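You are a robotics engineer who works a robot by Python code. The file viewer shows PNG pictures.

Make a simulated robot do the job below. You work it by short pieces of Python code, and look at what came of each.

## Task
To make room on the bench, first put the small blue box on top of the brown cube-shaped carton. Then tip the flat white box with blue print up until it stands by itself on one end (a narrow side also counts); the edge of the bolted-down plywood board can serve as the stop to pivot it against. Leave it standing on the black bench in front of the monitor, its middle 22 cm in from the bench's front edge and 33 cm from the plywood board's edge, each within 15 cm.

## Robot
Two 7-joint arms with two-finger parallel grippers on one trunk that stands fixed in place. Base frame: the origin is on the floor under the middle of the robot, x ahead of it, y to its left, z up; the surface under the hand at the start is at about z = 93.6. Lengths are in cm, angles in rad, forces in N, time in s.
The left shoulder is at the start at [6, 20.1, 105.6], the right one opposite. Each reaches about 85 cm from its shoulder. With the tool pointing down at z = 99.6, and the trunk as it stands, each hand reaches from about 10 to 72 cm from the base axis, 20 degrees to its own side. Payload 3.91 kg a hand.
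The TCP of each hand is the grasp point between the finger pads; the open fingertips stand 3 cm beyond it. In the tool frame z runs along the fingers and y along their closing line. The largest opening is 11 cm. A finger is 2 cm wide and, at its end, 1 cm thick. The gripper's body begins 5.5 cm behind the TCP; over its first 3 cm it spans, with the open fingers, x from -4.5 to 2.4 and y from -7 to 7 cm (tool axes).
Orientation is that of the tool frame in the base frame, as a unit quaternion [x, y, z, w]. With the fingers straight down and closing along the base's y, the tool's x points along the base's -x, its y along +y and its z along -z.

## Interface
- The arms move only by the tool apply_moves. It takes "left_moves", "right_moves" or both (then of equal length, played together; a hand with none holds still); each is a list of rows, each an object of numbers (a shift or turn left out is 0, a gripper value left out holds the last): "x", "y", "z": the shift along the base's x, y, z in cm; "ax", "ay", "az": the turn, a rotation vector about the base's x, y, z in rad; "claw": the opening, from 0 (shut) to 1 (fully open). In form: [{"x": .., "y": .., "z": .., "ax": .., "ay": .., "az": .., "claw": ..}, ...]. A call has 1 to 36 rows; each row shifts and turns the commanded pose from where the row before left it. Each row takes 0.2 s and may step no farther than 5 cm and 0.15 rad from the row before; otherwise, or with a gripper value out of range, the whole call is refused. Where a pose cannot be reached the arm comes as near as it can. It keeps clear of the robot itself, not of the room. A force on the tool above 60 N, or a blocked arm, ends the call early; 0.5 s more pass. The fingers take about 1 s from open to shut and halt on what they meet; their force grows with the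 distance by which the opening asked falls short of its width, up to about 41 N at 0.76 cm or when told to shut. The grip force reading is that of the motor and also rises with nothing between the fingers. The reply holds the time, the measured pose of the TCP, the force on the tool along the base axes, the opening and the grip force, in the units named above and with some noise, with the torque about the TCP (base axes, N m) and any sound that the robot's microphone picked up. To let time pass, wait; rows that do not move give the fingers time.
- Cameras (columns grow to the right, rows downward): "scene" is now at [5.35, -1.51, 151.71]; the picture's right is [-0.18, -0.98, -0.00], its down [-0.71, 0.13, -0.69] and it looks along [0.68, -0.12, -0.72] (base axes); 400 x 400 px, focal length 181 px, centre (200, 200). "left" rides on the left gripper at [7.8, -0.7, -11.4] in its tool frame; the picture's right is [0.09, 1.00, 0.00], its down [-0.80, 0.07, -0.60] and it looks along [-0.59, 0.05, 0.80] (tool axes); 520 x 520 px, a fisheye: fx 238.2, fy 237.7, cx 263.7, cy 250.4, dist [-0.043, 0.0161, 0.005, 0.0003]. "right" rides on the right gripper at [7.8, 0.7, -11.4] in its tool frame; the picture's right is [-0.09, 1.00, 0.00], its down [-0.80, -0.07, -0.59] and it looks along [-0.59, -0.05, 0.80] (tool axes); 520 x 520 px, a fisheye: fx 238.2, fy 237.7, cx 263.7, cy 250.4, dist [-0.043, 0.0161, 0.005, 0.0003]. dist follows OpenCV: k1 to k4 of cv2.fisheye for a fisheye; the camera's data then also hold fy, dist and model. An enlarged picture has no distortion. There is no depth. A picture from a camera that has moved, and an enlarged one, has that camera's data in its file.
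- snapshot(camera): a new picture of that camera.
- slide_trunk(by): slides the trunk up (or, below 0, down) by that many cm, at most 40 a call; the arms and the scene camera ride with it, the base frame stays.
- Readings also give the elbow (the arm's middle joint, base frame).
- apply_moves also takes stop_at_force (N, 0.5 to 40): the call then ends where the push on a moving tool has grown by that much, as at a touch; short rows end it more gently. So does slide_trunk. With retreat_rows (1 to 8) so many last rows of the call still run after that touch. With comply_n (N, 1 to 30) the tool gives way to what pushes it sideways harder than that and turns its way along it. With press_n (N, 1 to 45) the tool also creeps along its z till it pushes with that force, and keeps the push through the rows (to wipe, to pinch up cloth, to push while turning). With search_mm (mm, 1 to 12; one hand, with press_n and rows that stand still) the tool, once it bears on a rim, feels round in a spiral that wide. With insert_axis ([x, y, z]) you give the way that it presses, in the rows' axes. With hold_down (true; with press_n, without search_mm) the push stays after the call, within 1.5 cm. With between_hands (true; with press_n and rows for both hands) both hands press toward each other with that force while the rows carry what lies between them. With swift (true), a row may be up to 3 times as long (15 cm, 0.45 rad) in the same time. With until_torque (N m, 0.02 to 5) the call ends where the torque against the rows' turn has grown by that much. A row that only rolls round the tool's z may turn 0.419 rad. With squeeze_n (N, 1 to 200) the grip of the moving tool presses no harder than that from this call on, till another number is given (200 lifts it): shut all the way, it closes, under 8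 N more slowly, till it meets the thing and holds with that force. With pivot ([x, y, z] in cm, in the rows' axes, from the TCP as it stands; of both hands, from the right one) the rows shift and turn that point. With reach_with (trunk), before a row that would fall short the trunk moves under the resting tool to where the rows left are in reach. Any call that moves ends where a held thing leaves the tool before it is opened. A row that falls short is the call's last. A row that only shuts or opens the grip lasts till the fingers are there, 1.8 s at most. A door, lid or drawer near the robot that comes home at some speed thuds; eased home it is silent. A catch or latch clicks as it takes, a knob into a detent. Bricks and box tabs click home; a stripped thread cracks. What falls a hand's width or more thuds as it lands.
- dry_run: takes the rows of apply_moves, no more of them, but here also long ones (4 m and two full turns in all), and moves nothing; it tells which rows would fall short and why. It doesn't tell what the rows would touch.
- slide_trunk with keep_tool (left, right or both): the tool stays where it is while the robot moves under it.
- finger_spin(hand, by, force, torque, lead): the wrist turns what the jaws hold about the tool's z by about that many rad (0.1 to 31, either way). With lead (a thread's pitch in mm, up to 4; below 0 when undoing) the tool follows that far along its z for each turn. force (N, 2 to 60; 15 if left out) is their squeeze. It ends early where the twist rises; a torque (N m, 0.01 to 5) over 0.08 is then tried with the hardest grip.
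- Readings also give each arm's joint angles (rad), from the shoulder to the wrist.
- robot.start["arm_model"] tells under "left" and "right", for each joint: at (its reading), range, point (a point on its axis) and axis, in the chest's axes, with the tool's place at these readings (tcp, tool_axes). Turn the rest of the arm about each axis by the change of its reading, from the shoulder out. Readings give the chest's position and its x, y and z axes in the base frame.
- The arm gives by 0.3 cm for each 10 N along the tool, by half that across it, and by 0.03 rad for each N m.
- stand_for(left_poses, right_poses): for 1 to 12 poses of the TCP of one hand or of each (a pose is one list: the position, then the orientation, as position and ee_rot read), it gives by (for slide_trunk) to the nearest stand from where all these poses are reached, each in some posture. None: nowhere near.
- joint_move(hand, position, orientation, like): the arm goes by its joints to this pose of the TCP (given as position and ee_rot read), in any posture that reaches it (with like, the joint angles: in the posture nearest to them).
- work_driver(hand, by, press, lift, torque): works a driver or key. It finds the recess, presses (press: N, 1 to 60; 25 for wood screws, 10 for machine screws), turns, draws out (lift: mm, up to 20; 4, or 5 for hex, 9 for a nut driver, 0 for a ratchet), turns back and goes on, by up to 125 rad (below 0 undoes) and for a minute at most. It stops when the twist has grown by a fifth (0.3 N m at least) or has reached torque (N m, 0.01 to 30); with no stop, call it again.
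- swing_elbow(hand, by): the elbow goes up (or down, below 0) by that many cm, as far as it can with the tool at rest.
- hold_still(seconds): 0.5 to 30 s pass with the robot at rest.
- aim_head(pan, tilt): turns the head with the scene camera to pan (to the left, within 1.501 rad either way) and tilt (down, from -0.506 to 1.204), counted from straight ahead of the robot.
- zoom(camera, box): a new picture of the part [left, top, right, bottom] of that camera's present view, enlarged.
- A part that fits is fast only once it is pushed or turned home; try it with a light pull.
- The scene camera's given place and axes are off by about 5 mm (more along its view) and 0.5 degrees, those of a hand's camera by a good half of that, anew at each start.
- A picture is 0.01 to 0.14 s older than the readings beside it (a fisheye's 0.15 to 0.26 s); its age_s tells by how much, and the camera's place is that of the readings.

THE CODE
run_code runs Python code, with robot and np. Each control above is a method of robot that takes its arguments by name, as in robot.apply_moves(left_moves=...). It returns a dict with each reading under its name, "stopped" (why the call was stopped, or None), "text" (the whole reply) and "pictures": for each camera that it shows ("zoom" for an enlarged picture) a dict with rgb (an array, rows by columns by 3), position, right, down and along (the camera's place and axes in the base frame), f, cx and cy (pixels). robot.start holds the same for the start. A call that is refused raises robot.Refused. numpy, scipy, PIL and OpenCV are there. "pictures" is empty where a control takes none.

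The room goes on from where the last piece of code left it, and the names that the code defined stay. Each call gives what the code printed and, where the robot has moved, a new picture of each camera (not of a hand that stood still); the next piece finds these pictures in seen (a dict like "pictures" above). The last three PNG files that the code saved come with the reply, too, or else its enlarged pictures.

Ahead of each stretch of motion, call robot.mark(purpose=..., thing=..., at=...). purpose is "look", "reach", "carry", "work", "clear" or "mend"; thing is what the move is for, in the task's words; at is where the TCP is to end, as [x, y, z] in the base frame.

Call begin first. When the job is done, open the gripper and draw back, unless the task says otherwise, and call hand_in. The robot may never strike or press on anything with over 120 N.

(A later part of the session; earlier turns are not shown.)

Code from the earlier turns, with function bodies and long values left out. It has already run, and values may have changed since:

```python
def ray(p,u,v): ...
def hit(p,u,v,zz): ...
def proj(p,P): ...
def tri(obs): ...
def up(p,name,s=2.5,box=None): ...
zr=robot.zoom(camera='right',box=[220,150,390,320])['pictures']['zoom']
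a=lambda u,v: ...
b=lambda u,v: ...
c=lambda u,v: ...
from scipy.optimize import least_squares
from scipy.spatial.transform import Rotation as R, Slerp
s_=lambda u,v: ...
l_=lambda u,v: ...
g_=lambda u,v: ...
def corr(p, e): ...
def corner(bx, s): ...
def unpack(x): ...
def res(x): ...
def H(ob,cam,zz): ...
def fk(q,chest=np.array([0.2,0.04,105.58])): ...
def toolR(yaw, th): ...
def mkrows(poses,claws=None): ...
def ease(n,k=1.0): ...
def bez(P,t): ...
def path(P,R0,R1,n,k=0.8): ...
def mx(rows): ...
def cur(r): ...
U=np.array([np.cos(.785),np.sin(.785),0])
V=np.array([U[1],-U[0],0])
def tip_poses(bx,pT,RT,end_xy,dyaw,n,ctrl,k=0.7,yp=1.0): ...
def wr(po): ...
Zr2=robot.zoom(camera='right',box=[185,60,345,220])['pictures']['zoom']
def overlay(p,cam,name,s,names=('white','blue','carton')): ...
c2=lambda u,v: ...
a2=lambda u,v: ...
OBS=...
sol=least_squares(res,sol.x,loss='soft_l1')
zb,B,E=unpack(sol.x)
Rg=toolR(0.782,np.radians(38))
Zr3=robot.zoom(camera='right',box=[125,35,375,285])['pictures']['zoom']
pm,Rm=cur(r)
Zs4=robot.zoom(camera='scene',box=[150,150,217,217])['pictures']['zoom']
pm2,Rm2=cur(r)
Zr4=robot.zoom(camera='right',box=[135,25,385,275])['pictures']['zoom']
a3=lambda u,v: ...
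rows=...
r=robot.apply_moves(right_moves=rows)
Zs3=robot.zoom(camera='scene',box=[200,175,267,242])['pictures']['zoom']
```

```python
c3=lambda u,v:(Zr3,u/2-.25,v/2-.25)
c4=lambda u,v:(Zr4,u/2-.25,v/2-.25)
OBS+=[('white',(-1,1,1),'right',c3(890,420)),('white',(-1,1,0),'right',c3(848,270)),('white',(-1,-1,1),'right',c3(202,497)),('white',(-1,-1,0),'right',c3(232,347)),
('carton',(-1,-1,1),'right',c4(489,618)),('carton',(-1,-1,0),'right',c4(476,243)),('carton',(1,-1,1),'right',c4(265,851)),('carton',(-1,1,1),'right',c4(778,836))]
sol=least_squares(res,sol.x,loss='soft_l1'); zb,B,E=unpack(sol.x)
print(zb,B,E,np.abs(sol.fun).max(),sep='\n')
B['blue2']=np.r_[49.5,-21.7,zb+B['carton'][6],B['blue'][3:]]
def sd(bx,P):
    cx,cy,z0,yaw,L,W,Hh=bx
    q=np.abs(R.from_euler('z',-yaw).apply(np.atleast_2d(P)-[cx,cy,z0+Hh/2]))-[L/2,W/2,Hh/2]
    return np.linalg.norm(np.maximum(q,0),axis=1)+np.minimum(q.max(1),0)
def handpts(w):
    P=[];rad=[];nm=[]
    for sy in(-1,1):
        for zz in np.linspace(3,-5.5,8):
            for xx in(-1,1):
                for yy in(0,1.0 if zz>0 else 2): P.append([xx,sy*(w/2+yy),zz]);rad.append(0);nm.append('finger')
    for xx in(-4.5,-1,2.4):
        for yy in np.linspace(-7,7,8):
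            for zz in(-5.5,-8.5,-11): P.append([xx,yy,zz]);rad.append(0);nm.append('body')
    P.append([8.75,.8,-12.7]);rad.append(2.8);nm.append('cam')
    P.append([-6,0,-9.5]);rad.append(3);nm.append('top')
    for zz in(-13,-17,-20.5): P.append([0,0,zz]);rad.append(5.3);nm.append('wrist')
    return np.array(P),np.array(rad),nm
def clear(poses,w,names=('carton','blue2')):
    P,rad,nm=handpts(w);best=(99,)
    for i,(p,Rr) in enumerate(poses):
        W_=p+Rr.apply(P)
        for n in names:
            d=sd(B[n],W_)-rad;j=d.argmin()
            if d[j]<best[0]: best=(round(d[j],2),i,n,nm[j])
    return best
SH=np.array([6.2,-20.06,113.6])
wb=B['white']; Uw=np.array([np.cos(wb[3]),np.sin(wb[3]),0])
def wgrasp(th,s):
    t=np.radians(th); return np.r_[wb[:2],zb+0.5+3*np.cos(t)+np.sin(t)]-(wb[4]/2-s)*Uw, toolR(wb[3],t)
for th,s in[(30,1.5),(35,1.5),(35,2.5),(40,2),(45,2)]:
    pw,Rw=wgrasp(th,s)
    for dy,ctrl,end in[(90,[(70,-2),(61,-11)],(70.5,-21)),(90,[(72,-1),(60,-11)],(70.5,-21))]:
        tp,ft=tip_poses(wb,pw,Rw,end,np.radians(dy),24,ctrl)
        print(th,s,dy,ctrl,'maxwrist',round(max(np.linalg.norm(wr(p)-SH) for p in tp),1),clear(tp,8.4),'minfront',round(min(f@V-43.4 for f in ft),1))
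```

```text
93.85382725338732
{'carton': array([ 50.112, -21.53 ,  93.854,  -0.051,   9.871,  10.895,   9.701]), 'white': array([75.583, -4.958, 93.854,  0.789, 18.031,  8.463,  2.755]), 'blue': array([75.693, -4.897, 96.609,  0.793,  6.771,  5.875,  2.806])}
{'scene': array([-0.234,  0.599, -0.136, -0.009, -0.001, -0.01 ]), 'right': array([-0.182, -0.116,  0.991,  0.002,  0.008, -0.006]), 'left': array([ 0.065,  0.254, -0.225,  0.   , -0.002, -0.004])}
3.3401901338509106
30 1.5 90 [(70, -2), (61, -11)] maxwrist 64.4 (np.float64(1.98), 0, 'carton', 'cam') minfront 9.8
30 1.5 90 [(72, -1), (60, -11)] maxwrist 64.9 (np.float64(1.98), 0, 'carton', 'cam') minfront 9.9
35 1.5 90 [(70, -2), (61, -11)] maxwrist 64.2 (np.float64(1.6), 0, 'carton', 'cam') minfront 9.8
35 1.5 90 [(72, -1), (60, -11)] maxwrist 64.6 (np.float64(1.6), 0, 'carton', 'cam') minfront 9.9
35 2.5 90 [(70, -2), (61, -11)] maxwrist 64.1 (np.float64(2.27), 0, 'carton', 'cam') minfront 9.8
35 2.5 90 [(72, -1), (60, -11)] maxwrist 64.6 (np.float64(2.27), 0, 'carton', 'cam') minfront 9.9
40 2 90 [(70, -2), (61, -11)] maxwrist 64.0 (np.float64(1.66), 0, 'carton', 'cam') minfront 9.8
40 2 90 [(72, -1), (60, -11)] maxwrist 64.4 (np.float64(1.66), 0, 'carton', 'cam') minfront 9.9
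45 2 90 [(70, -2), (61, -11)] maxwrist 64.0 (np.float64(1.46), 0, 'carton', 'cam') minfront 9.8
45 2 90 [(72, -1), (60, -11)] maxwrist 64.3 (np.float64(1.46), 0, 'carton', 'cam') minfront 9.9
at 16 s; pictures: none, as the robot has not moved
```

```python
from scipy.optimize import minimize
fr=[H(a(0,668),'scene',zb),H(a(600,998),'scene',zb),H(s_(0,632),'scene',zb),H(s_(672,998),'scene',zb),H(l_(350,0),'left',zb),H(l_(965,517),'left',zb)]
pl_=[H(a(132,322),'scene',zb),H(a(610,0),'scene',zb),H(b(642,288),'scene',zb)]
print([round(f@V,2) for f in fr],[round(f@U,2) for f in pl_])
FRONT=np.mean([f@V for f in fr[:3]]);PLY=np.mean([f@U for f in pl_[:2]])
TGT=((FRONT+22)*V+(PLY-33)*U)[:2]; print(FRONT,PLY,TGT)
pw,Rw=wgrasp(35,3.0)
def cost(x,dy,show=False):
    tp,ft=tip_poses(wb,pw,Rw,TGT,np.radians(dy),24,[x[0:2],x[2:4]],yp=x[4])
    P=np.array([p[0] for p in tp]);F=np.array(ft)
    wd=np.array([np.linalg.norm(wr(p)-SH) for p in tp]); cl=clear(tp,8.4)
    fe=(F@V-FRONT).min()
    if show: print(dy,x,'wrist',wd.max(),cl,'front',fe,'len',np.linalg.norm(np.diff(P,axis=0),axis=1).sum()); print(np.round(np.c_[P,F[:,:2],wd][::2],1)); return tp
    return np.linalg.norm(np.diff(P,axis=0),axis=1).sum()+20*(np.maximum(wd-62.2,0)**2).sum()+30*max(2.5-cl[0],0)**2+10*max(8.5-fe,0)**2+(np.diff(P,2,axis=0)**2).sum()*20+30*(x[4]-1)**2
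best={}
for dy in(80,90):
    o=minimize(cost,[68,-3,60,-12,1.0],args=(dy,),method='Nelder-Mead',options=dict(maxfev=500)); best[dy]=o.x
    tp=cost(o.x,dy,True)
    pm,Rm=cur(r)
    print(robot.dry_run(right_moves=mkrows([(pm,Rg),(pm+[5,3,6],Rg),(pw+[0,0,10],Rw)]+tp))['text'])
```

```text
[np.float64(42.94), np.float64(43.0), np.float64(43.09), np.float64(43.23), np.float64(43.08), np.float64(43.11)] [np.float64(68.58), np.float64(68.71), np.float64(69.1)]
43.00969093645649 68.6450854838535 [ 71.165 -20.792]
80 [ 66.616   0.331  59.754 -13.265   0.921] wrist 62.2590540639838 (np.float64(2.6), 0, 'carton', 'cam') front 8.598677732674332 len 19.18610712380949
[[ 71.3  -9.2  97.4  81.9   1.4  56.9]
 [ 70.5  -9.9  98.3  80.2   1.3  57.4]
 [ 69.3 -11.   99.7  77.5   0.7  58.2]
 [ 68.1 -12.2 101.5  74.4  -0.3  59.4]
 [ 67.1 -13.4 103.5  71.2  -2.1  60.7]
 [ 66.5 -14.6 105.4  68.5  -4.5  61.8]
 [ 66.3 -15.5 107.   66.6  -7.4  62.3]
 [ 66.4 -16.3 108.2  65.7 -10.6  61.9]
 [ 66.7 -17.  109.   65.9 -13.8  60.9]
 [ 67.4 -17.6 109.3  67.1 -16.7  59.5]
 [ 68.3 -18.2 109.3  68.8 -19.1  58.1]
 [ 69.2 -18.7 109.1  70.6 -20.9  57. ]
 [ 69.9 -19.  108.9  72.  -21.9  56.5]]
every row is in reach
90 [ 65.748   0.392  59.557 -14.604   0.93 ] wrist 62.23550731777611 (np.float64(2.6), 0, 'carton', 'cam') front 8.487367267565034 len 18.769328693836883
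[[ 71.3  -9.2  97.4  81.9   1.4  56.9]
 [ 70.5 -10.   98.3  80.1   1.3  57.4]
 [ 69.3 -11.1  99.7  77.3   0.7  58.3]
 [ 68.2 -12.5 101.5  74.1  -0.4  59.6]
 [ 67.3 -13.8 103.5  70.8  -2.3  61. ]
 [ 66.8 -15.  105.4  68.1  -4.8  62. ]
 [ 66.6 -16.  107.   66.2  -7.9  62.2]
 [ 66.7 -16.7 108.2  65.5 -11.2  61.4]
 [ 67.  -17.4 109.   65.8 -14.3  59.8]
 [ 67.5 -17.9 109.3  67.  -17.1  57.8]
 [ 68.2 -18.5 109.3  68.9 -19.4  55.8]
 [ 69.  -19.  109.1  70.8 -20.9  54.3]
 [ 69.6 -19.3 108.9  72.1 -21.8  53.5]]
every row is in reach
at 16 s; pictures: scene
```

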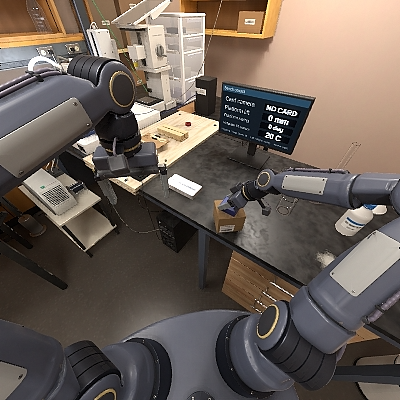

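```python
pm,Rm=cur(r)
prew=pw+[0,0,5.5]
ps=path([pm,pm+[0,0,9],prew+[-2,-1,12],prew],Rg,Rw,13)
print(clear(ps[2:],8.8),mx(mkrows(ps)))
robot.mark(purpose='clear',thing='small blue box',at=[float(v) for v in ps[3][0]])
r=robot.apply_moves(right_moves=[{'claw':0.8}]); print(r['right_gripper_width'],r['right_position'],r['right_wrist_force'])
if r['right_gripper_width']>7.5:
    robot.mark(purpose='reach',thing='flat white box',at=[float(v) for v in pw])
    r=robot.apply_moves(right_moves=mkrows(ps,[0.8]*3+[1.0]*10)); CMD=ps[-1]; print(r['text'])
    Zr5=robot.zoom(camera='right',box=[135,60,395,320])['pictures']['zoom']; overlay(Zr5,'right','a.png',2,('white',))
    Zs5=robot.zoom(camera='scene',box=[160,140,260,240])['pictures']['zoom']; overlay(Zs5,'scene','b.png',2.5,('white','blue2'))
```

```text
(np.float64(1.45), 0, 'blue2', 'finger') (np.float64(3.6881134735104117), np.float64(0.005681504004873711))
8.76 [50.64, -20.42, 107.26] [0.0, -0.1, 0.0]
time: 20.1
left_position: [37.03, 7.72, 130.73]
left_ee_rot: [0.0, 1.0, 0.0, -0.001]
left_wrist_force: [0.3, -0.3, 0.4]
left_wrist_torque: [-0.04, 0.03, -0.01]
left_gripper_width: 11.01
left_gripper_force: 0.0
left_joint angles: [-0.656, 0.244, 0.024, 1.384, -0.279, 1.733, 0.667]
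left_elbow: [12.31, 26.65, 146.26]
right_position: [71.5, -9.15, 102.78]
right_ee_rot: [-0.366, 0.881, 0.115, 0.278]
right_wrist_force: [0.0, -0.8, -0.3]
right_wrist_torque: [0.04, 0.01, -0.01]
right_gripper_width: 10.96
right_gripper_force: 0.1
right_joint angles: [0.119, 1.054, 0.449, 0.986, -0.445, 0.747, -0.565]
right_elbow: [35.52, -28.81, 128.21]
right joints allow a turn about the tool's z of: [4.189, -2.618]
trunk travel left (down, up): [-58.0, 1.0]
chest position: [0.25, -0.01, 113.54]
chest axes: [[1.0, 0.0, -0.0022], [0.0, 1.0, 0.0001], [0.0022, -0.0001, 1.0]]
head pan, tilt: [-0.178, 0.805]
at 20 s; pictures: scene, right, a.png, b.png
```

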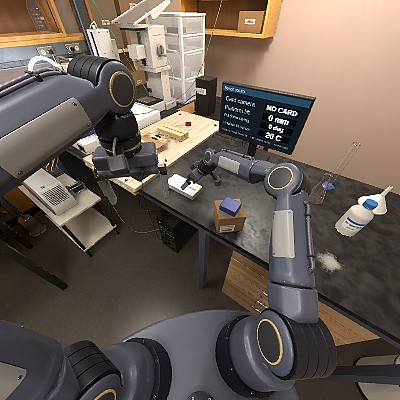

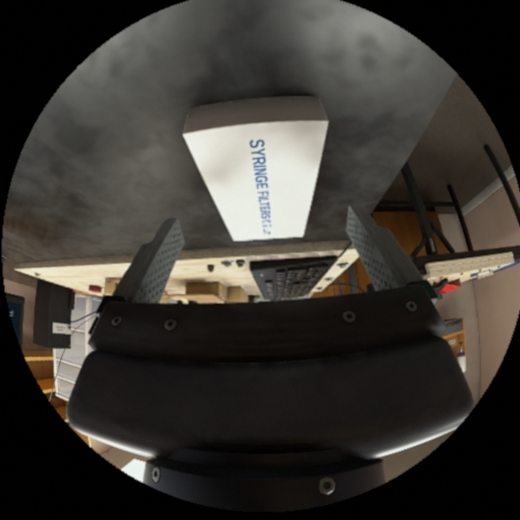

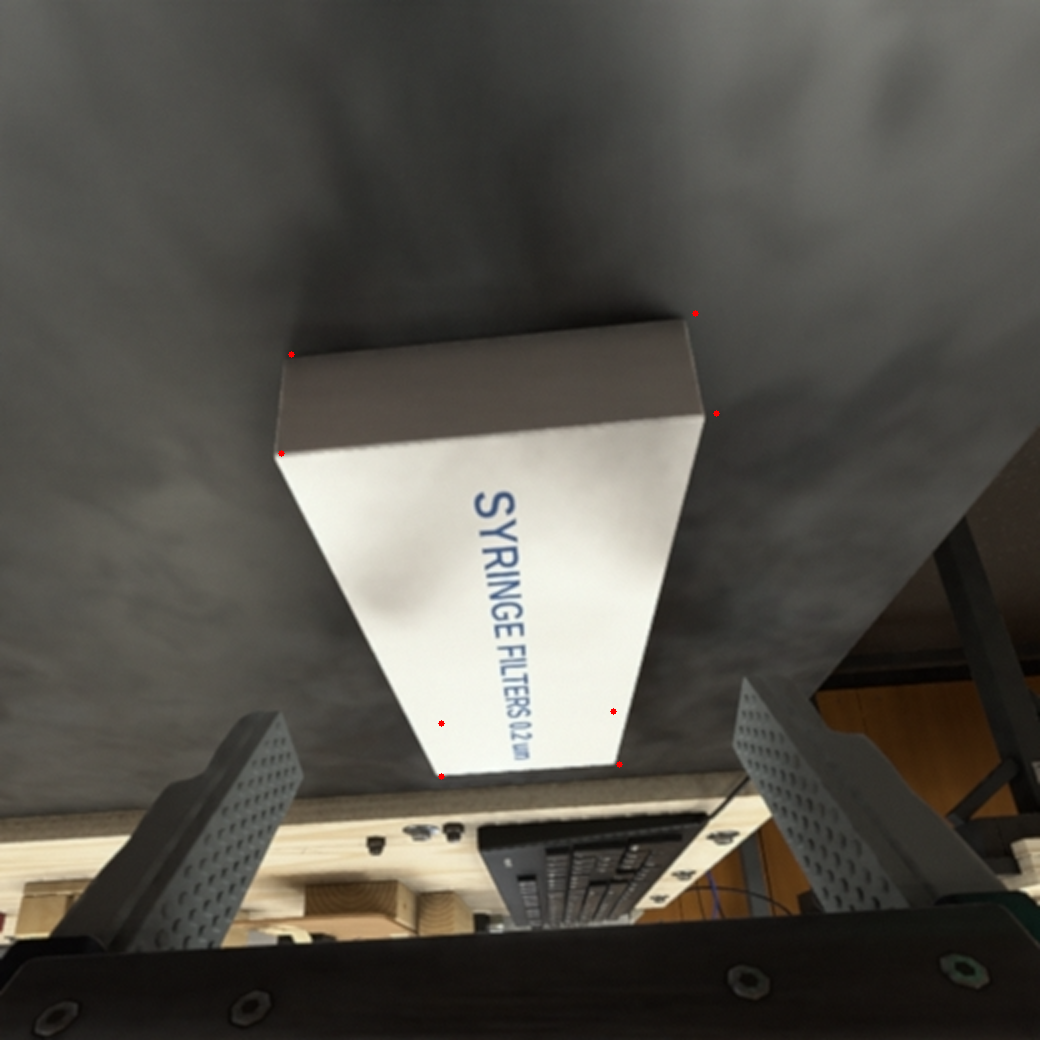

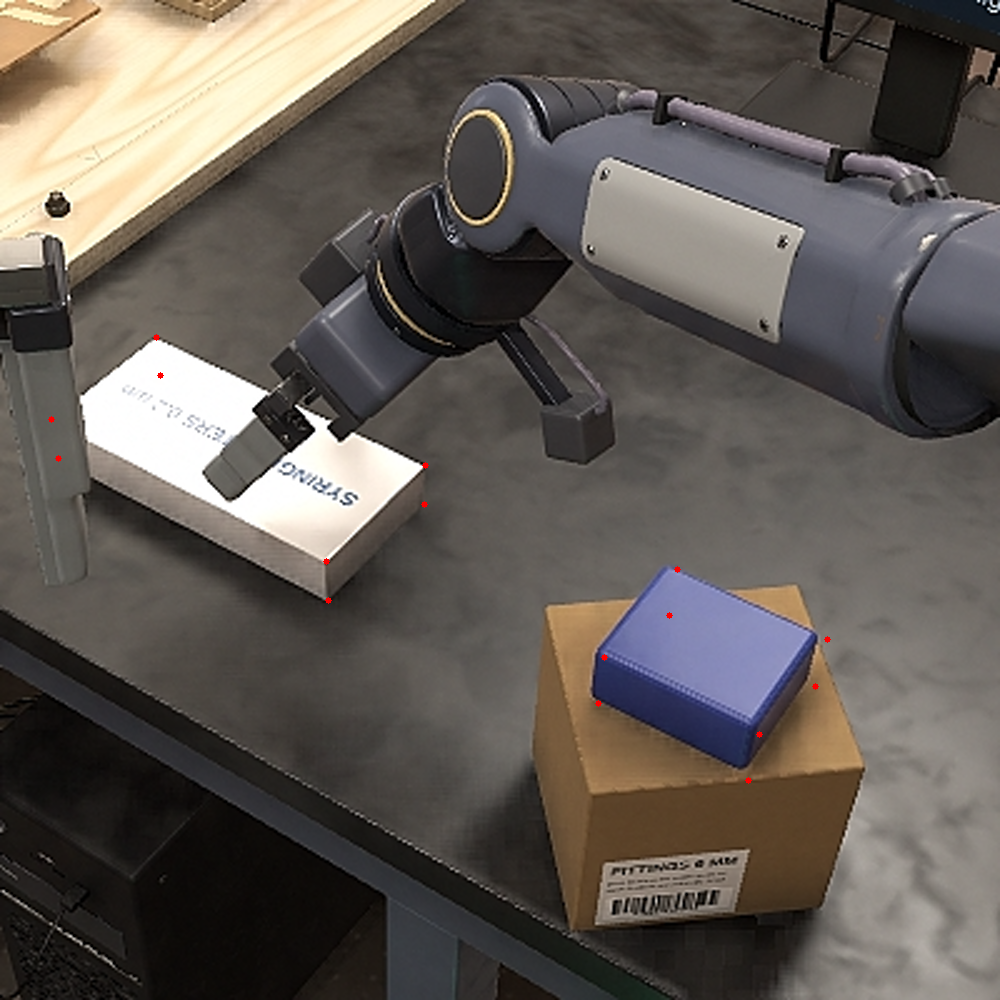

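```python
pm,Rm=cur(r)
goal=pw+0.15*V-[0,0,0.1]
ps=path([pm,goal],Rw,Rw,6)
r=robot.apply_moves(right_moves=mkrows(ps)); CMD=ps[-1]; print(goal,r['text'])
Zr6=robot.zoom(camera='right',box=[125,80,405,360])['pictures']['zoom']; overlay(Zr6,'right','a.png',2,('white',))
Zs6=robot.zoom(camera='scene',box=[160,150,240,230])['pictures']['zoom']; overlay(Zs6,'scene','b.png',2.5,('white',))
```

```text
[71.452 -9.334 97.285] time: 21.7
left_position: [37.03, 7.71, 130.73]
left_ee_rot: [0.0, 1.0, 0.0, -0.001]
left_wrist_force: [-0.6, 0.0, -0.1]
left_wrist_torque: [0.01, -0.01, -0.01]
left_gripper_width: 11.01
left_gripper_force: 0.1
left_joint angles: [-0.656, 0.244, 0.024, 1.384, -0.279, 1.733, 0.667]
left_elbow: [12.31, 26.65, 146.26]
right_position: [71.39, -9.26, 97.27]
right_ee_rot: [-0.366, 0.88, 0.115, 0.279]
right_wrist_force: [0.3, 0.6, -0.8]
right_wrist_torque: [-0.05, -0.01, 0.0]
right_gripper_width: 10.96
right_gripper_force: 0.0
right_joint angles: [0.15, 1.133, 0.433, 1.007, -0.456, 0.648, -0.593]
right_elbow: [36.43, -29.38, 125.61]
right joints allow a turn about the tool's z of: [4.189, -2.618]
trunk travel left (down, up): [-58.0, 1.0]
chest position: [0.25, -0.02, 113.54]
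chest axes: [[1.0, 0.0, -0.0022], [0.0, 1.0, 0.0002], [0.0022, -0.0002, 1.0]]
head pan, tilt: [-0.178, 0.805]
at 22 s; pictures: scene, right, a.png, b.png
```

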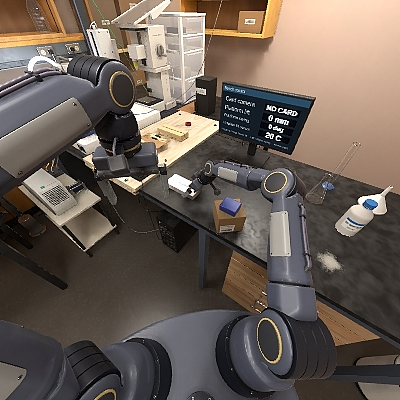

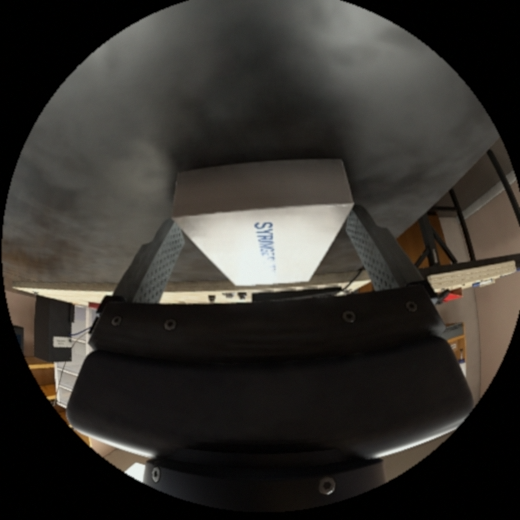

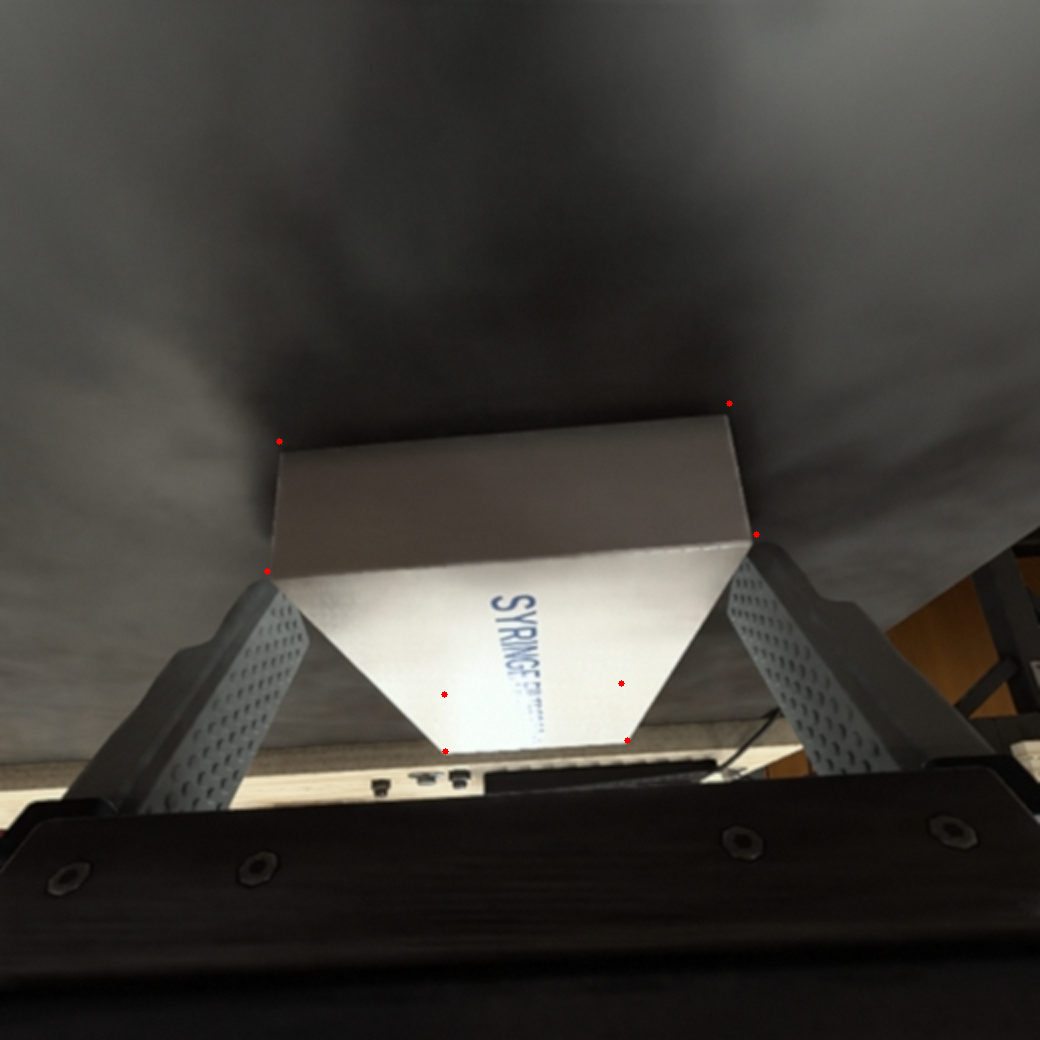

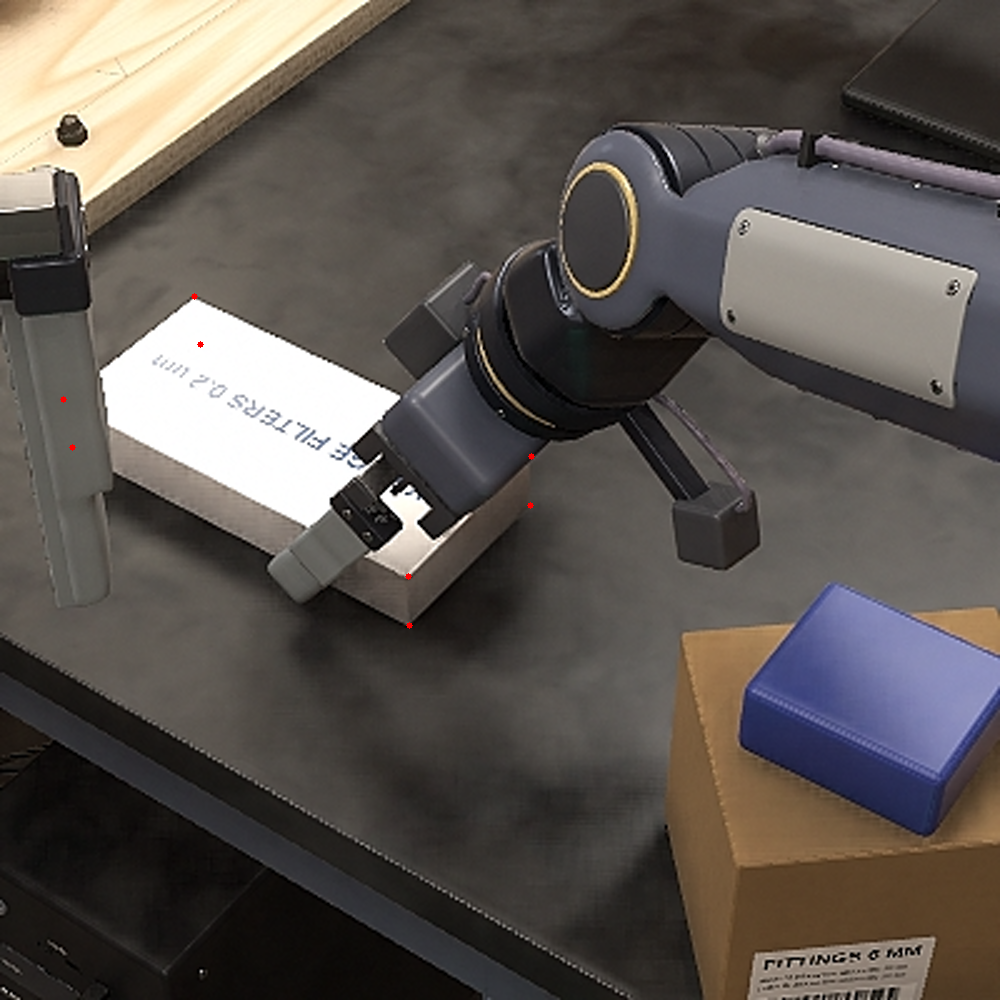

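```python
r=robot.apply_moves(right_moves=[{'claw':0.0}],squeeze_n=18); print(r['text'])
Zr7=robot.zoom(camera='right',box=[155,110,375,330])['pictures']['zoom']; up(Zr7,'a.png',2)
Zs7=robot.zoom(camera='scene',box=[155,150,222,217])['pictures']['zoom']; overlay(Zs7,'scene','b.png',2.5,('white',))
```

```text
time: 23.5
left_position: [37.04, 7.72, 130.73]
left_ee_rot: [0.0, 1.0, 0.0, -0.001]
left_wrist_force: [0.6, -0.7, -0.2]
left_mean force: [-0.13, 0.07, 0.09]
left_wrist_torque: [0.0, 0.02, 0.0]
left_gripper_width: 11.01
left_gripper_force: 0.1
left_joint angles: [-0.656, 0.244, 0.024, 1.384, -0.279, 1.733, 0.667]
left_elbow: [12.31, 26.65, 146.26]
right_position: [71.39, -9.22, 97.28]
right_ee_rot: [-0.366, 0.88, 0.115, 0.279]
right_wrist_force: [-1.1, 1.2, 0.5]
right_mean force: [0.11, -0.18, -0.24]
right_wrist_torque: [0.01, -0.08, 0.05]
right_gripper_width: 8.47
right_gripper_force: 16.1
right_joint angles: [0.15, 1.131, 0.431, 1.009, -0.456, 0.648, -0.593]
right_elbow: [36.43, -29.38, 125.61]
right joints allow a turn about the tool's z of: [4.189, -2.618]
trunk travel left (down, up): [-58.0, 1.0]
chest position: [0.25, -0.02, 113.54]
chest axes: [[1.0, 0.0, -0.0022], [0.0, 1.0, 0.0002], [0.0022, -0.0002, 1.0]]
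head pan, tilt: [-0.178, 0.805]
at 24 s; pictures: scene, right, a.png, b.png
```

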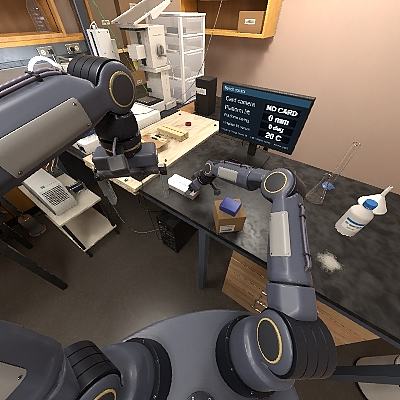

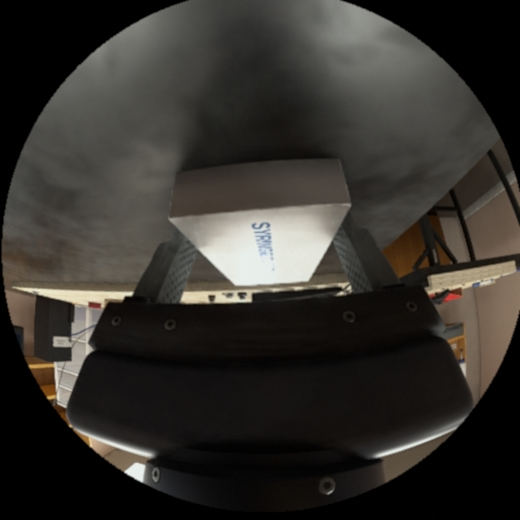

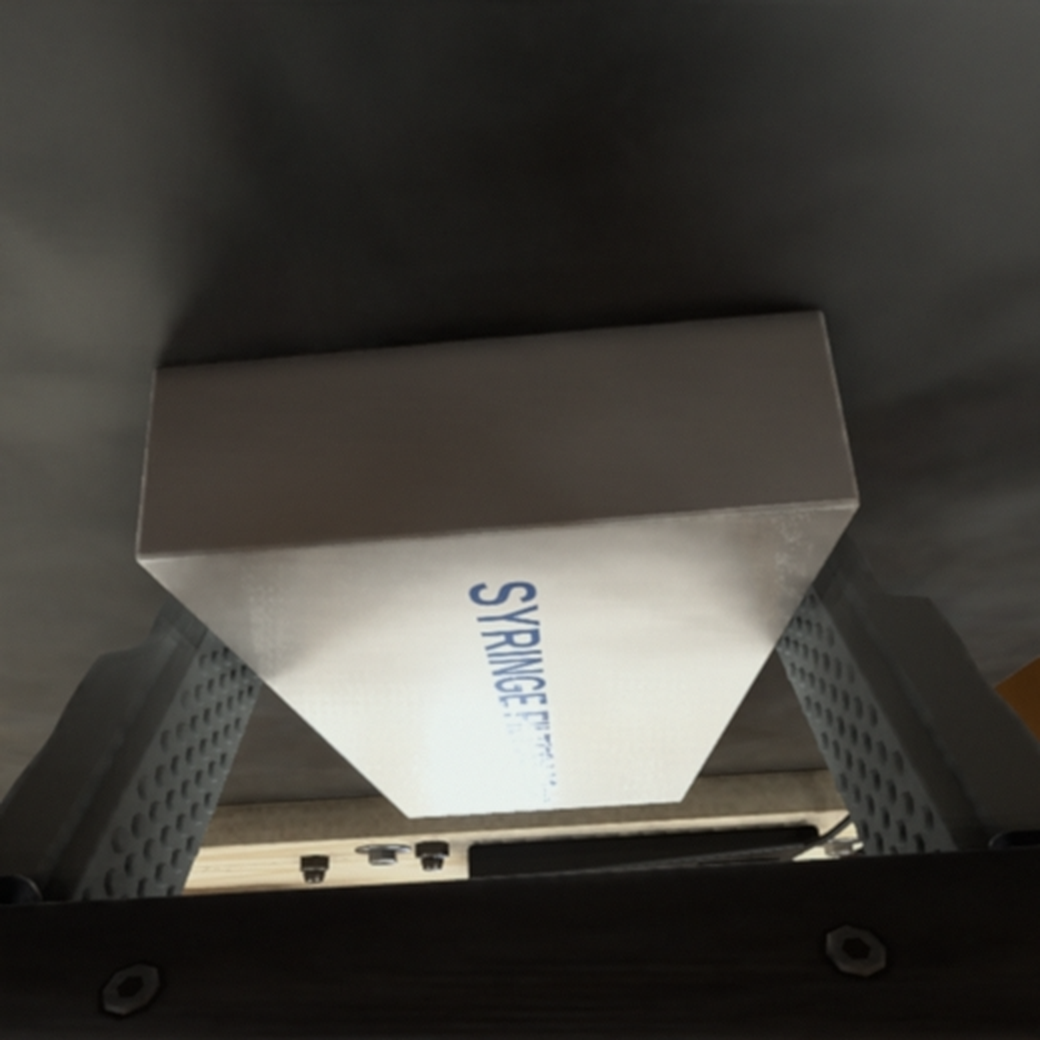

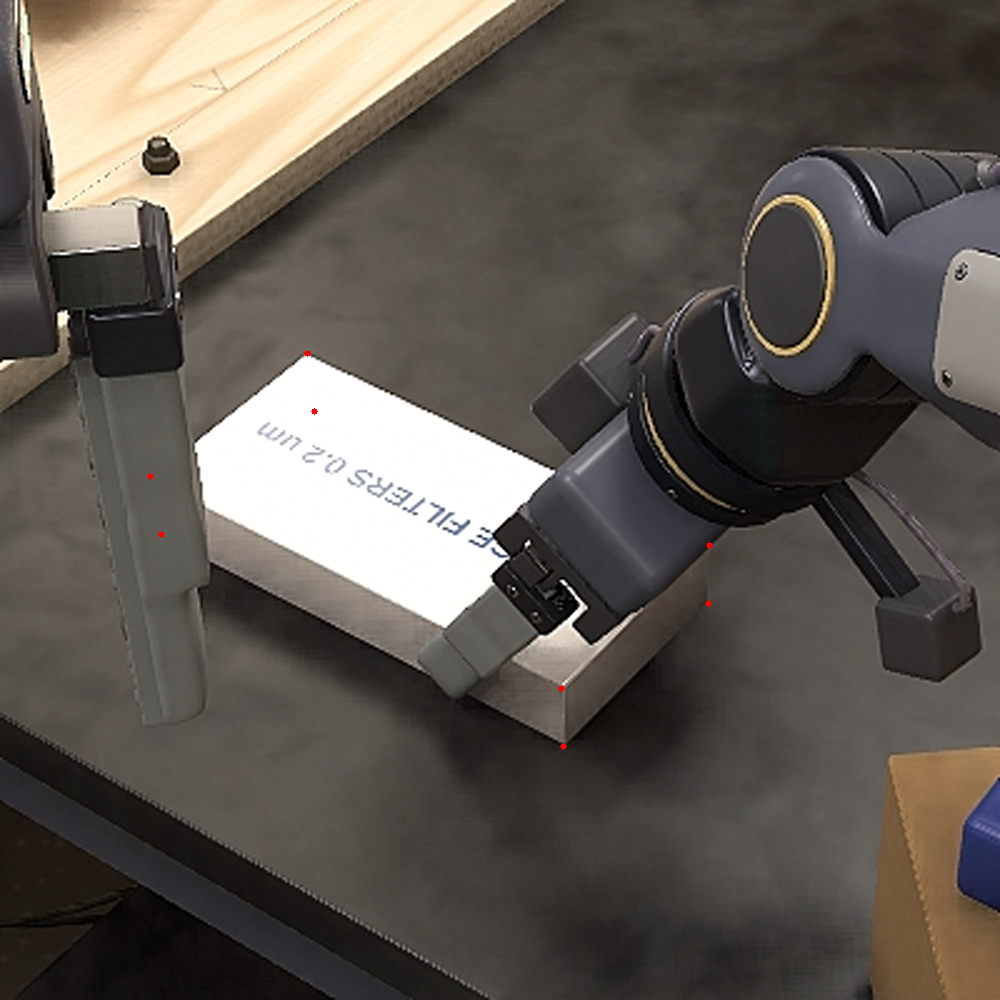

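```python
c5=lambda u,v:(Zr5,u/2-.25,v/2-.25)
c6=lambda u,v:(Zr6,u/2-.25,v/2-.25)
c7=lambda u,v:(Zr7,u/2-.25,v/2-.25)
OBS+=[('white',(-1,1,1),'right',c5(706,415)),('white',(-1,1,0),'right',c5(686,319)),('white',(-1,-1,1),'right',c5(275,457)),('white',(-1,-1,0),'right',c5(286,357)),('white',(1,1,1),'right',c5(617,764)),('white',(1,-1,1),'right',c5(438,776)),
('white',(-1,1,1),'right',c6(753,541)),('white',(-1,1,0),'right',c6(727,414)),('white',(-1,-1,1),'right',c6(269,579)),('white',(-1,-1,0),'right',c6(281,451)),('white',(1,1,1),'right',c6(627,741)),('white',(1,-1,1),'right',c6(444,752))]
# let each hand picture have a small pose error of its own
pics=[zr,Zr2,Zr3,Zr4,Zr5,Zr6]
def res2(x):
    zb,B_,E_=unpack(x[:37]); D=x[37:].reshape(-1,6); r_=[(zb-93.6)/0.25,(B_['white'][5]-8.57)/.08,(B_['blue'][5]-6.02)/.08]
    for n,s,cam,(p,u,v) in OBS:
        e=E_[cam].copy()
        for i,q in enumerate(pics):
            if q is p: e=e+D[i]
        r_+=list((proj(corr(p,e),corner(B_[n],s))-[u,v])/1.0)
    r_+=list(E_['scene']/[.4,.4,.7,.007,.007,.007])
    for h in('right','left'): r_+=list(E_[h]/[.25,.25,.35,.005,.005,.005])
    r_+=list((D/[.06,.06,.06,.003,.003,.003]).ravel())
    return np.array(r_)
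sol2=least_squares(res2,np.r_[sol.x,np.zeros(36)],loss='soft_l1'); zb2,B2,E2=unpack(sol2.x[:37])
print(zb2,B2,E2,np.abs(sol2.fun).max(),sol2.x[37:].reshape(-1,6),sep='\n')
pm,Rm=cur(r)
for bx in(B['white'],B2['white']):
    print('foot from TCP',(corner(bx,(1,0,0))-pm)@U,(corner(bx,(1,0,0))-pm)[2])
```

```text
93.75693509459852
{'carton': array([ 49.936, -21.625,  93.757,  -0.054,   9.888,  10.903,   9.72 ]), 'white': array([75.469, -5.169, 93.757,  0.786, 17.911,  8.451,  2.734]), 'blue': array([75.598, -5.074, 96.491,  0.788,  6.755,  5.868,  2.789])}
{'scene': array([-0.279,  0.708, -0.139, -0.01 ,  0.001, -0.008]), 'right': array([-0.179, -0.258,  0.833,  0.004,  0.006, -0.004]), 'left': array([ 0.054,  0.138, -0.295,  0.001, -0.003, -0.002])}
3.2787068125195447
[[-0.013  0.009  0.003 -0.001 -0.    -0.001]
 [-0.026 -0.008  0.146  0.002 -0.    -0.   ]
 [-0.056  0.017  0.013 -0.    -0.001 -0.001]
 [ 0.057  0.025  0.006  0.001  0.002 -0.   ]
 [ 0.084  0.003 -0.028  0.     0.001  0.001]
 [-0.023 -0.109 -0.058 -0.     0.     0.   ]]
foot from TCP 14.993986187543223 -3.4261727466126786
foot from TCP 14.703519289434727 -3.5230649054014833
at 24 s; pictures: none, as the robot has not moved
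```

```python
pm,Rm=cur(r)
yaw=0.787
Uw=np.array([np.cos(yaw),np.sin(yaw),0])
wbx=np.r_[(pm+(14.85-9.0)*Uw)[:2],pm[2]-3.5,yaw,18.0,8.5,2.74]
x=best[90]; n=28
tp,ft=tip_poses(wbx,pm,Rw,TGT,np.radians(90),n,[x[0:2],x[2:4]],yp=x[4])
tt=ease(n,0.7)
tp=[(p+[0,0,0.3*t**2],q) for (p,q),t in zip(tp,tt)]
rows=mkrows(tp); print(mx(rows),clear(tp,8.5),max(np.linalg.norm(wr(p)-SH) for p in tp),tp[-1][0])
d=robot.dry_run(right_moves=rows)['text']; print(d)
if d.startswith('every'):
    robot.mark(purpose='work',thing='flat white box',at=[float(v) for v in tp[-1][0]])
    r=robot.apply_moves(right_moves=rows); CMD=tp[-1]; print(r['text'])
    Zr8=robot.zoom(camera='right',box=[155,110,375,330])['pictures']['zoom']; up(Zr8,'a.png',2)
    Zs8=robot.zoom(camera='scene',box=[175,130,265,220])['pictures']['zoom']; up(Zs8,'b.png',2.5)
```

```text
(np.float64(1.0943565297791662), np.float64(0.10586859541548442)) (np.float64(2.65), 0, 'carton', 'cam') 62.229640612617594 [ 69.657 -19.289 108.93 ]
every row is in reach
time: 29.6
left_position: [37.04, 7.75, 130.73]
left_ee_rot: [0.0, 1.0, 0.0, -0.001]
left_wrist_force: [0.5, 0.0, -0.5]
left_wrist_torque: [-0.02, -0.01, 0.0]
left_gripper_width: 11.01
left_gripper_force: 0.0
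left_joint angles: [-0.656, 0.244, 0.023, 1.388, -0.279, 1.731, 0.667]
left_elbow: [12.38, 26.6, 145.9]
right_position: [69.62, -19.19, 108.97]
right_ee_rot: [0.822, -0.338, 0.424, 0.173]
right_wrist_force: [0.2, 0.2, -1.2]
right_wrist_torque: [-0.01, 0.01, 0.02]
right_gripper_width: 8.47
right_gripper_force: 15.8
right_joint angles: [-0.257, 0.949, 0.028, 1.208, -1.489, 1.066, -1.342]
right_elbow: [32.77, -20.41, 134.52]
right joints allow a turn about the tool's z of: [4.363, -1.571]
trunk travel left (down, up): [-58.0, 1.0]
chest position: [0.3, 0.03, 113.73]
chest axes: [[1.0, 0.0, -0.0022], [0.0, 1.0, -0.0001], [0.0022, 0.0001, 1.0]]
head pan, tilt: [-0.178, 0.805]
at 30 s; pictures: scene, right, a.png, b.png
```

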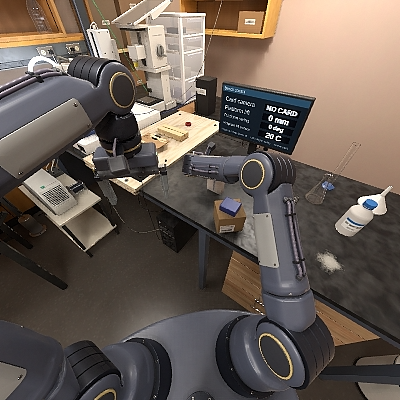

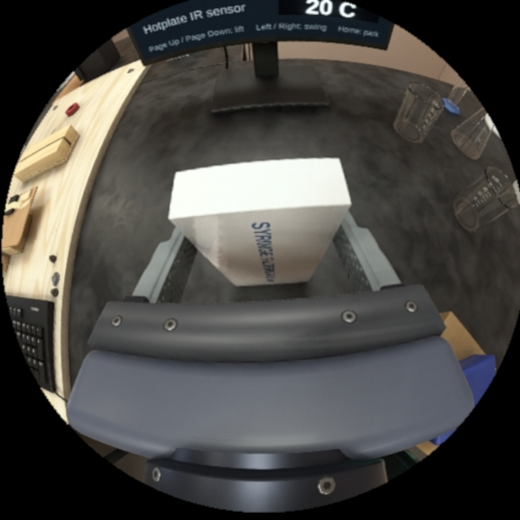

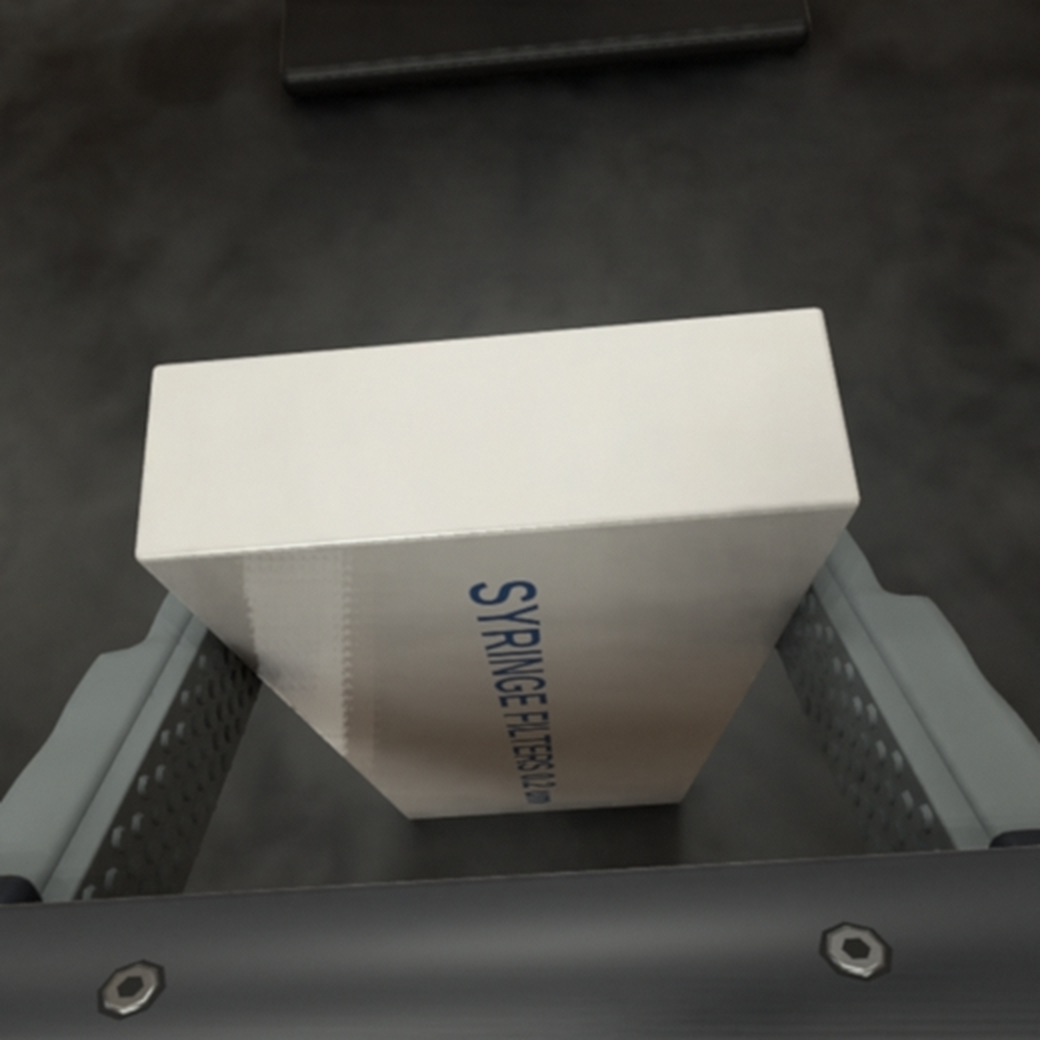

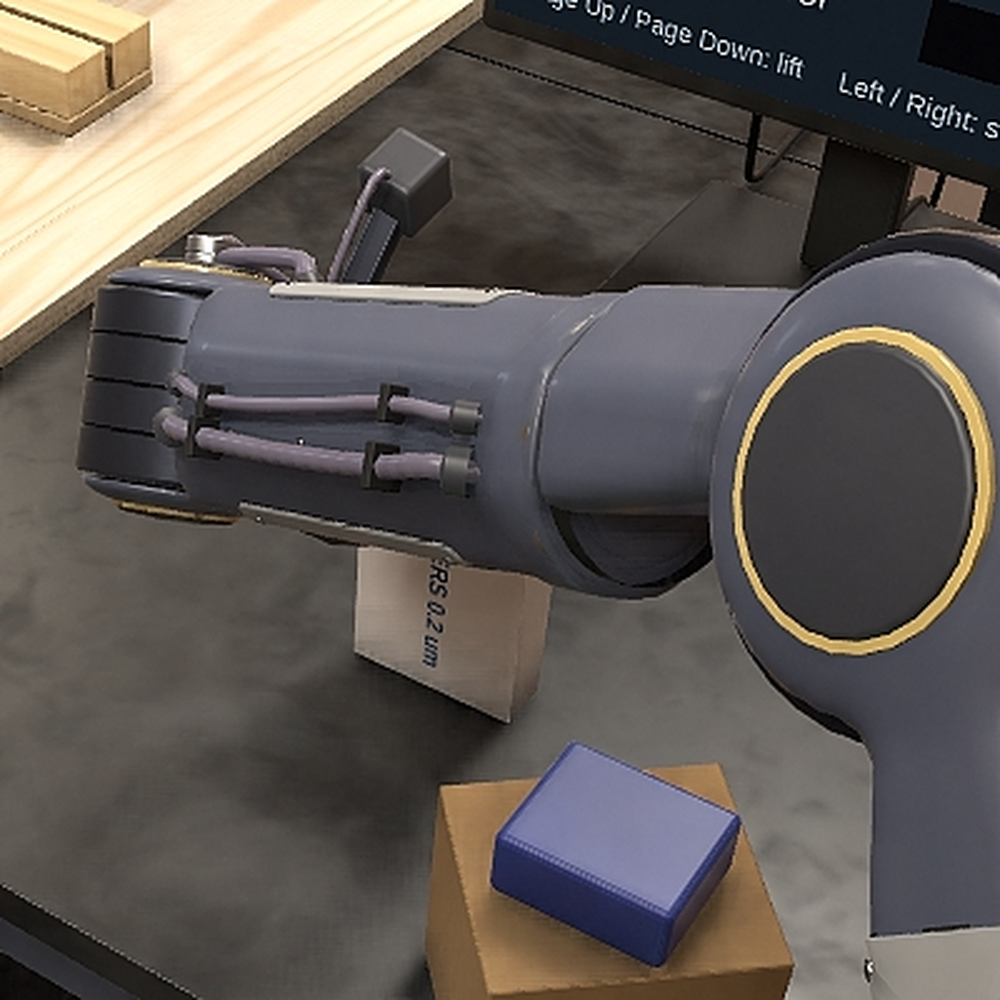

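```python
robot.mark(purpose='carry',thing='flat white box',at=[69.6,-19.2,108.55])
r=robot.apply_moves(right_moves=[{'z':-0.15}]*7,stop_at_force=2.5); print(r['text'])
pe,Re=cur(r)
print('box axes now',(Re*Rm.inv()*R.from_euler('z',yaw)).as_matrix())
Zr9=robot.zoom(camera='right',box=[155,110,375,330])['pictures']['zoom']; up(Zr9,'a.png',2)
```

```text
time: 30.9
left_position: [37.05, 7.74, 130.72]
left_ee_rot: [-0.001, 1.0, 0.0, -0.001]
left_wrist_force: [0.8, -0.5, 0.6]
left_wrist_torque: [0.01, 0.0, -0.01]
left_gripper_width: 11.01
left_gripper_force: 0.1
left_joint angles: [-0.656, 0.244, 0.023, 1.386, -0.279, 1.731, 0.665]
left_elbow: [12.38, 26.6, 145.9]
right_position: [69.78, -19.2, 108.58]
right_ee_rot: [0.821, -0.338, 0.425, 0.174]
right_wrist_force: [0.2, 0.7, 0.1]
right_wrist_torque: [-0.02, -0.06, -0.01]
right_gripper_width: 8.47
right_gripper_force: 16.1
right_joint angles: [-0.257, 0.953, 0.024, 1.21, -1.492, 1.066, -1.335]
right_elbow: [32.64, -20.03, 134.52]
right joints allow a turn about the tool's z of: [4.363, -1.571]
trunk travel left (down, up): [-58.1, 0.9]
chest position: [0.29, 0.03, 113.72]
chest axes: [[1.0, 0.0, -0.0021], [0.0, 1.0, -0.0001], [0.0021, 0.0001, 1.0]]
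head pan, tilt: [-0.178, 0.805]
stopped in row 4 (right hand): the force on the tool changed by as much as was asked; the commanded pose now lies on the row's line, as far along as the tool got
box axes now [[-0.    -0.705 -0.709]
 [ 0.004 -0.709  0.705]
 [-1.    -0.002  0.003]]
at 31 s; pictures: scene, a.png
```

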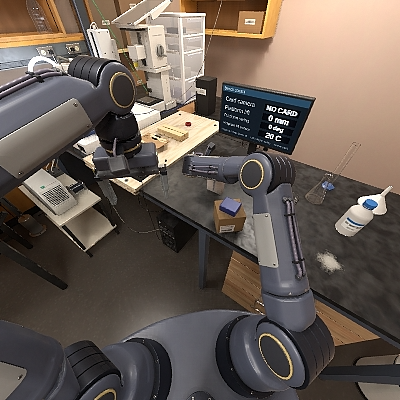

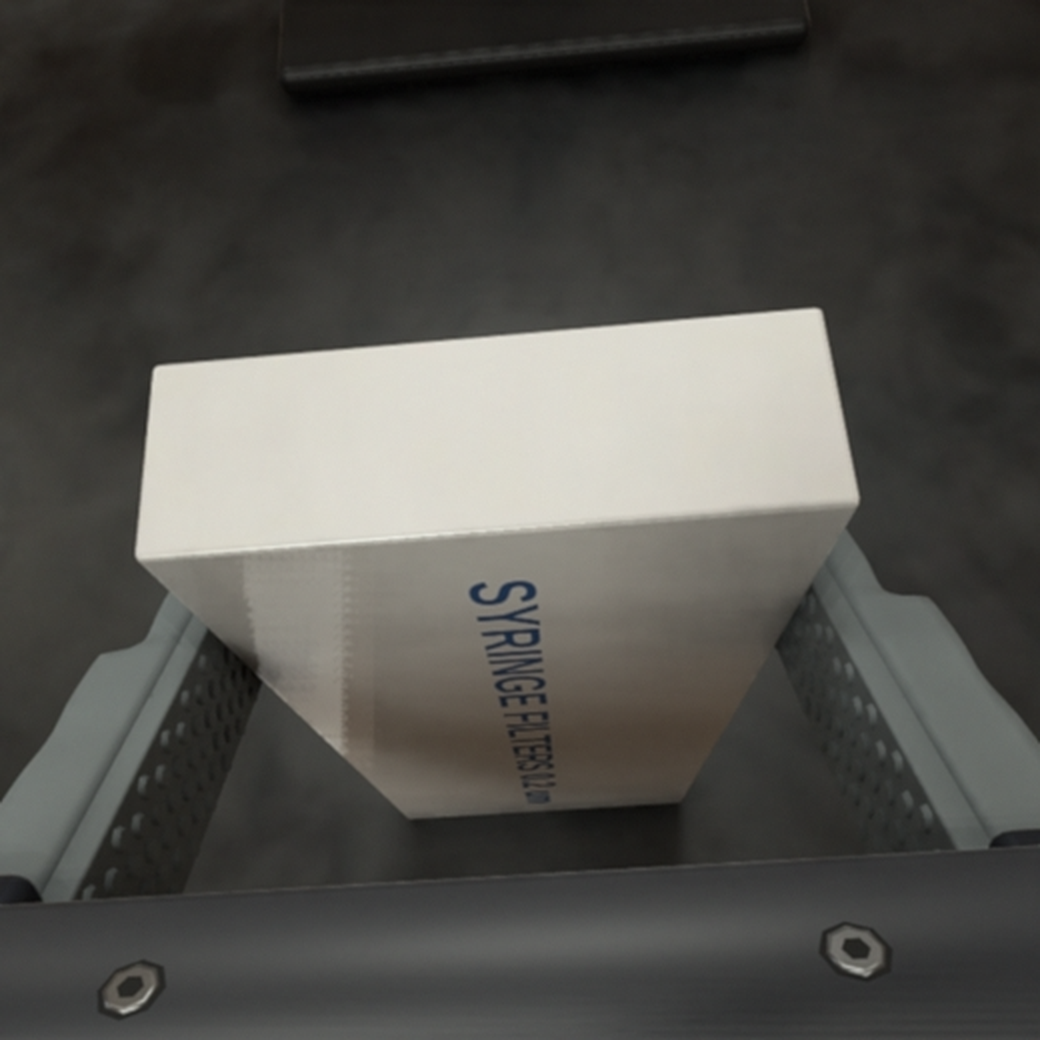

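```python
zt=Re.as_matrix()[:,2]
endp=np.array([60.0,-15.5,121.0])
robot.mark(purpose='clear',thing='flat white box',at=[float(v) for v in endp])
r=robot.apply_moves(right_moves=[{'claw':1.0}]); print(r['right_gripper_width'],r['right_position'],r['right_wrist_force'])
if r['right_gripper_width']>10.5:
    ps=path([pe,pe-6*zt,pe-10*zt,endp],Re,Re,10)
    rows=mkrows(ps); d=robot.dry_run(right_moves=rows)['text']; print(d,mx(rows))
    if d.startswith('every'):
        r=robot.apply_moves(right_moves=rows); print(r['text'])
        Zr10=robot.zoom(camera='right',box=[155,80,375,300])['pictures']['zoom']; up(Zr10,'a.png',2)
        Zs10=robot.zoom(camera='scene',box=[170,140,270,240])['pictures']['zoom']; up(Zs10,'b.png',2.5)
```

```text
10.97 [69.76, -19.25, 108.7] [0.2, -0.4, 0.9]
every row is in reach (np.float64(2.164584606602918), np.float64(0.0))
time: 34.2
left_position: [37.06, 7.75, 130.72]
left_ee_rot: [0.0, 1.0, 0.0, -0.001]
left_wrist_force: [0.4, 0.2, -0.8]
left_wrist_torque: [-0.02, -0.01, -0.02]
left_gripper_width: 11.01
left_gripper_force: 0.0
left_joint angles: [-0.654, 0.246, 0.023, 1.386, -0.279, 1.73, 0.665]
left_elbow: [12.38, 26.6, 145.9]
right_position: [59.93, -15.42, 120.93]
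right_ee_rot: [0.822, -0.338, 0.425, 0.173]
right_wrist_force: [0.4, -0.1, 0.1]
right_wrist_torque: [-0.02, 0.03, 0.0]
right_gripper_width: 10.97
right_gripper_force: 0.0
right_joint angles: [-0.433, 0.627, 0.079, 1.443, -1.372, 1.281, -1.398]
right_elbow: [24.07, -21.79, 142.74]
right joints allow a turn about the tool's z of: [4.363, -1.571]
trunk travel left (down, up): [-58.1, 0.9]
chest position: [0.25, 0.03, 113.73]
chest axes: [[1.0, 0.0, -0.0018], [0.0, 1.0, -0.0001], [0.0018, 0.0001, 1.0]]
head pan, tilt: [-0.178, 0.805]
at 34 s; pictures: scene, right, a.png, b.png
```

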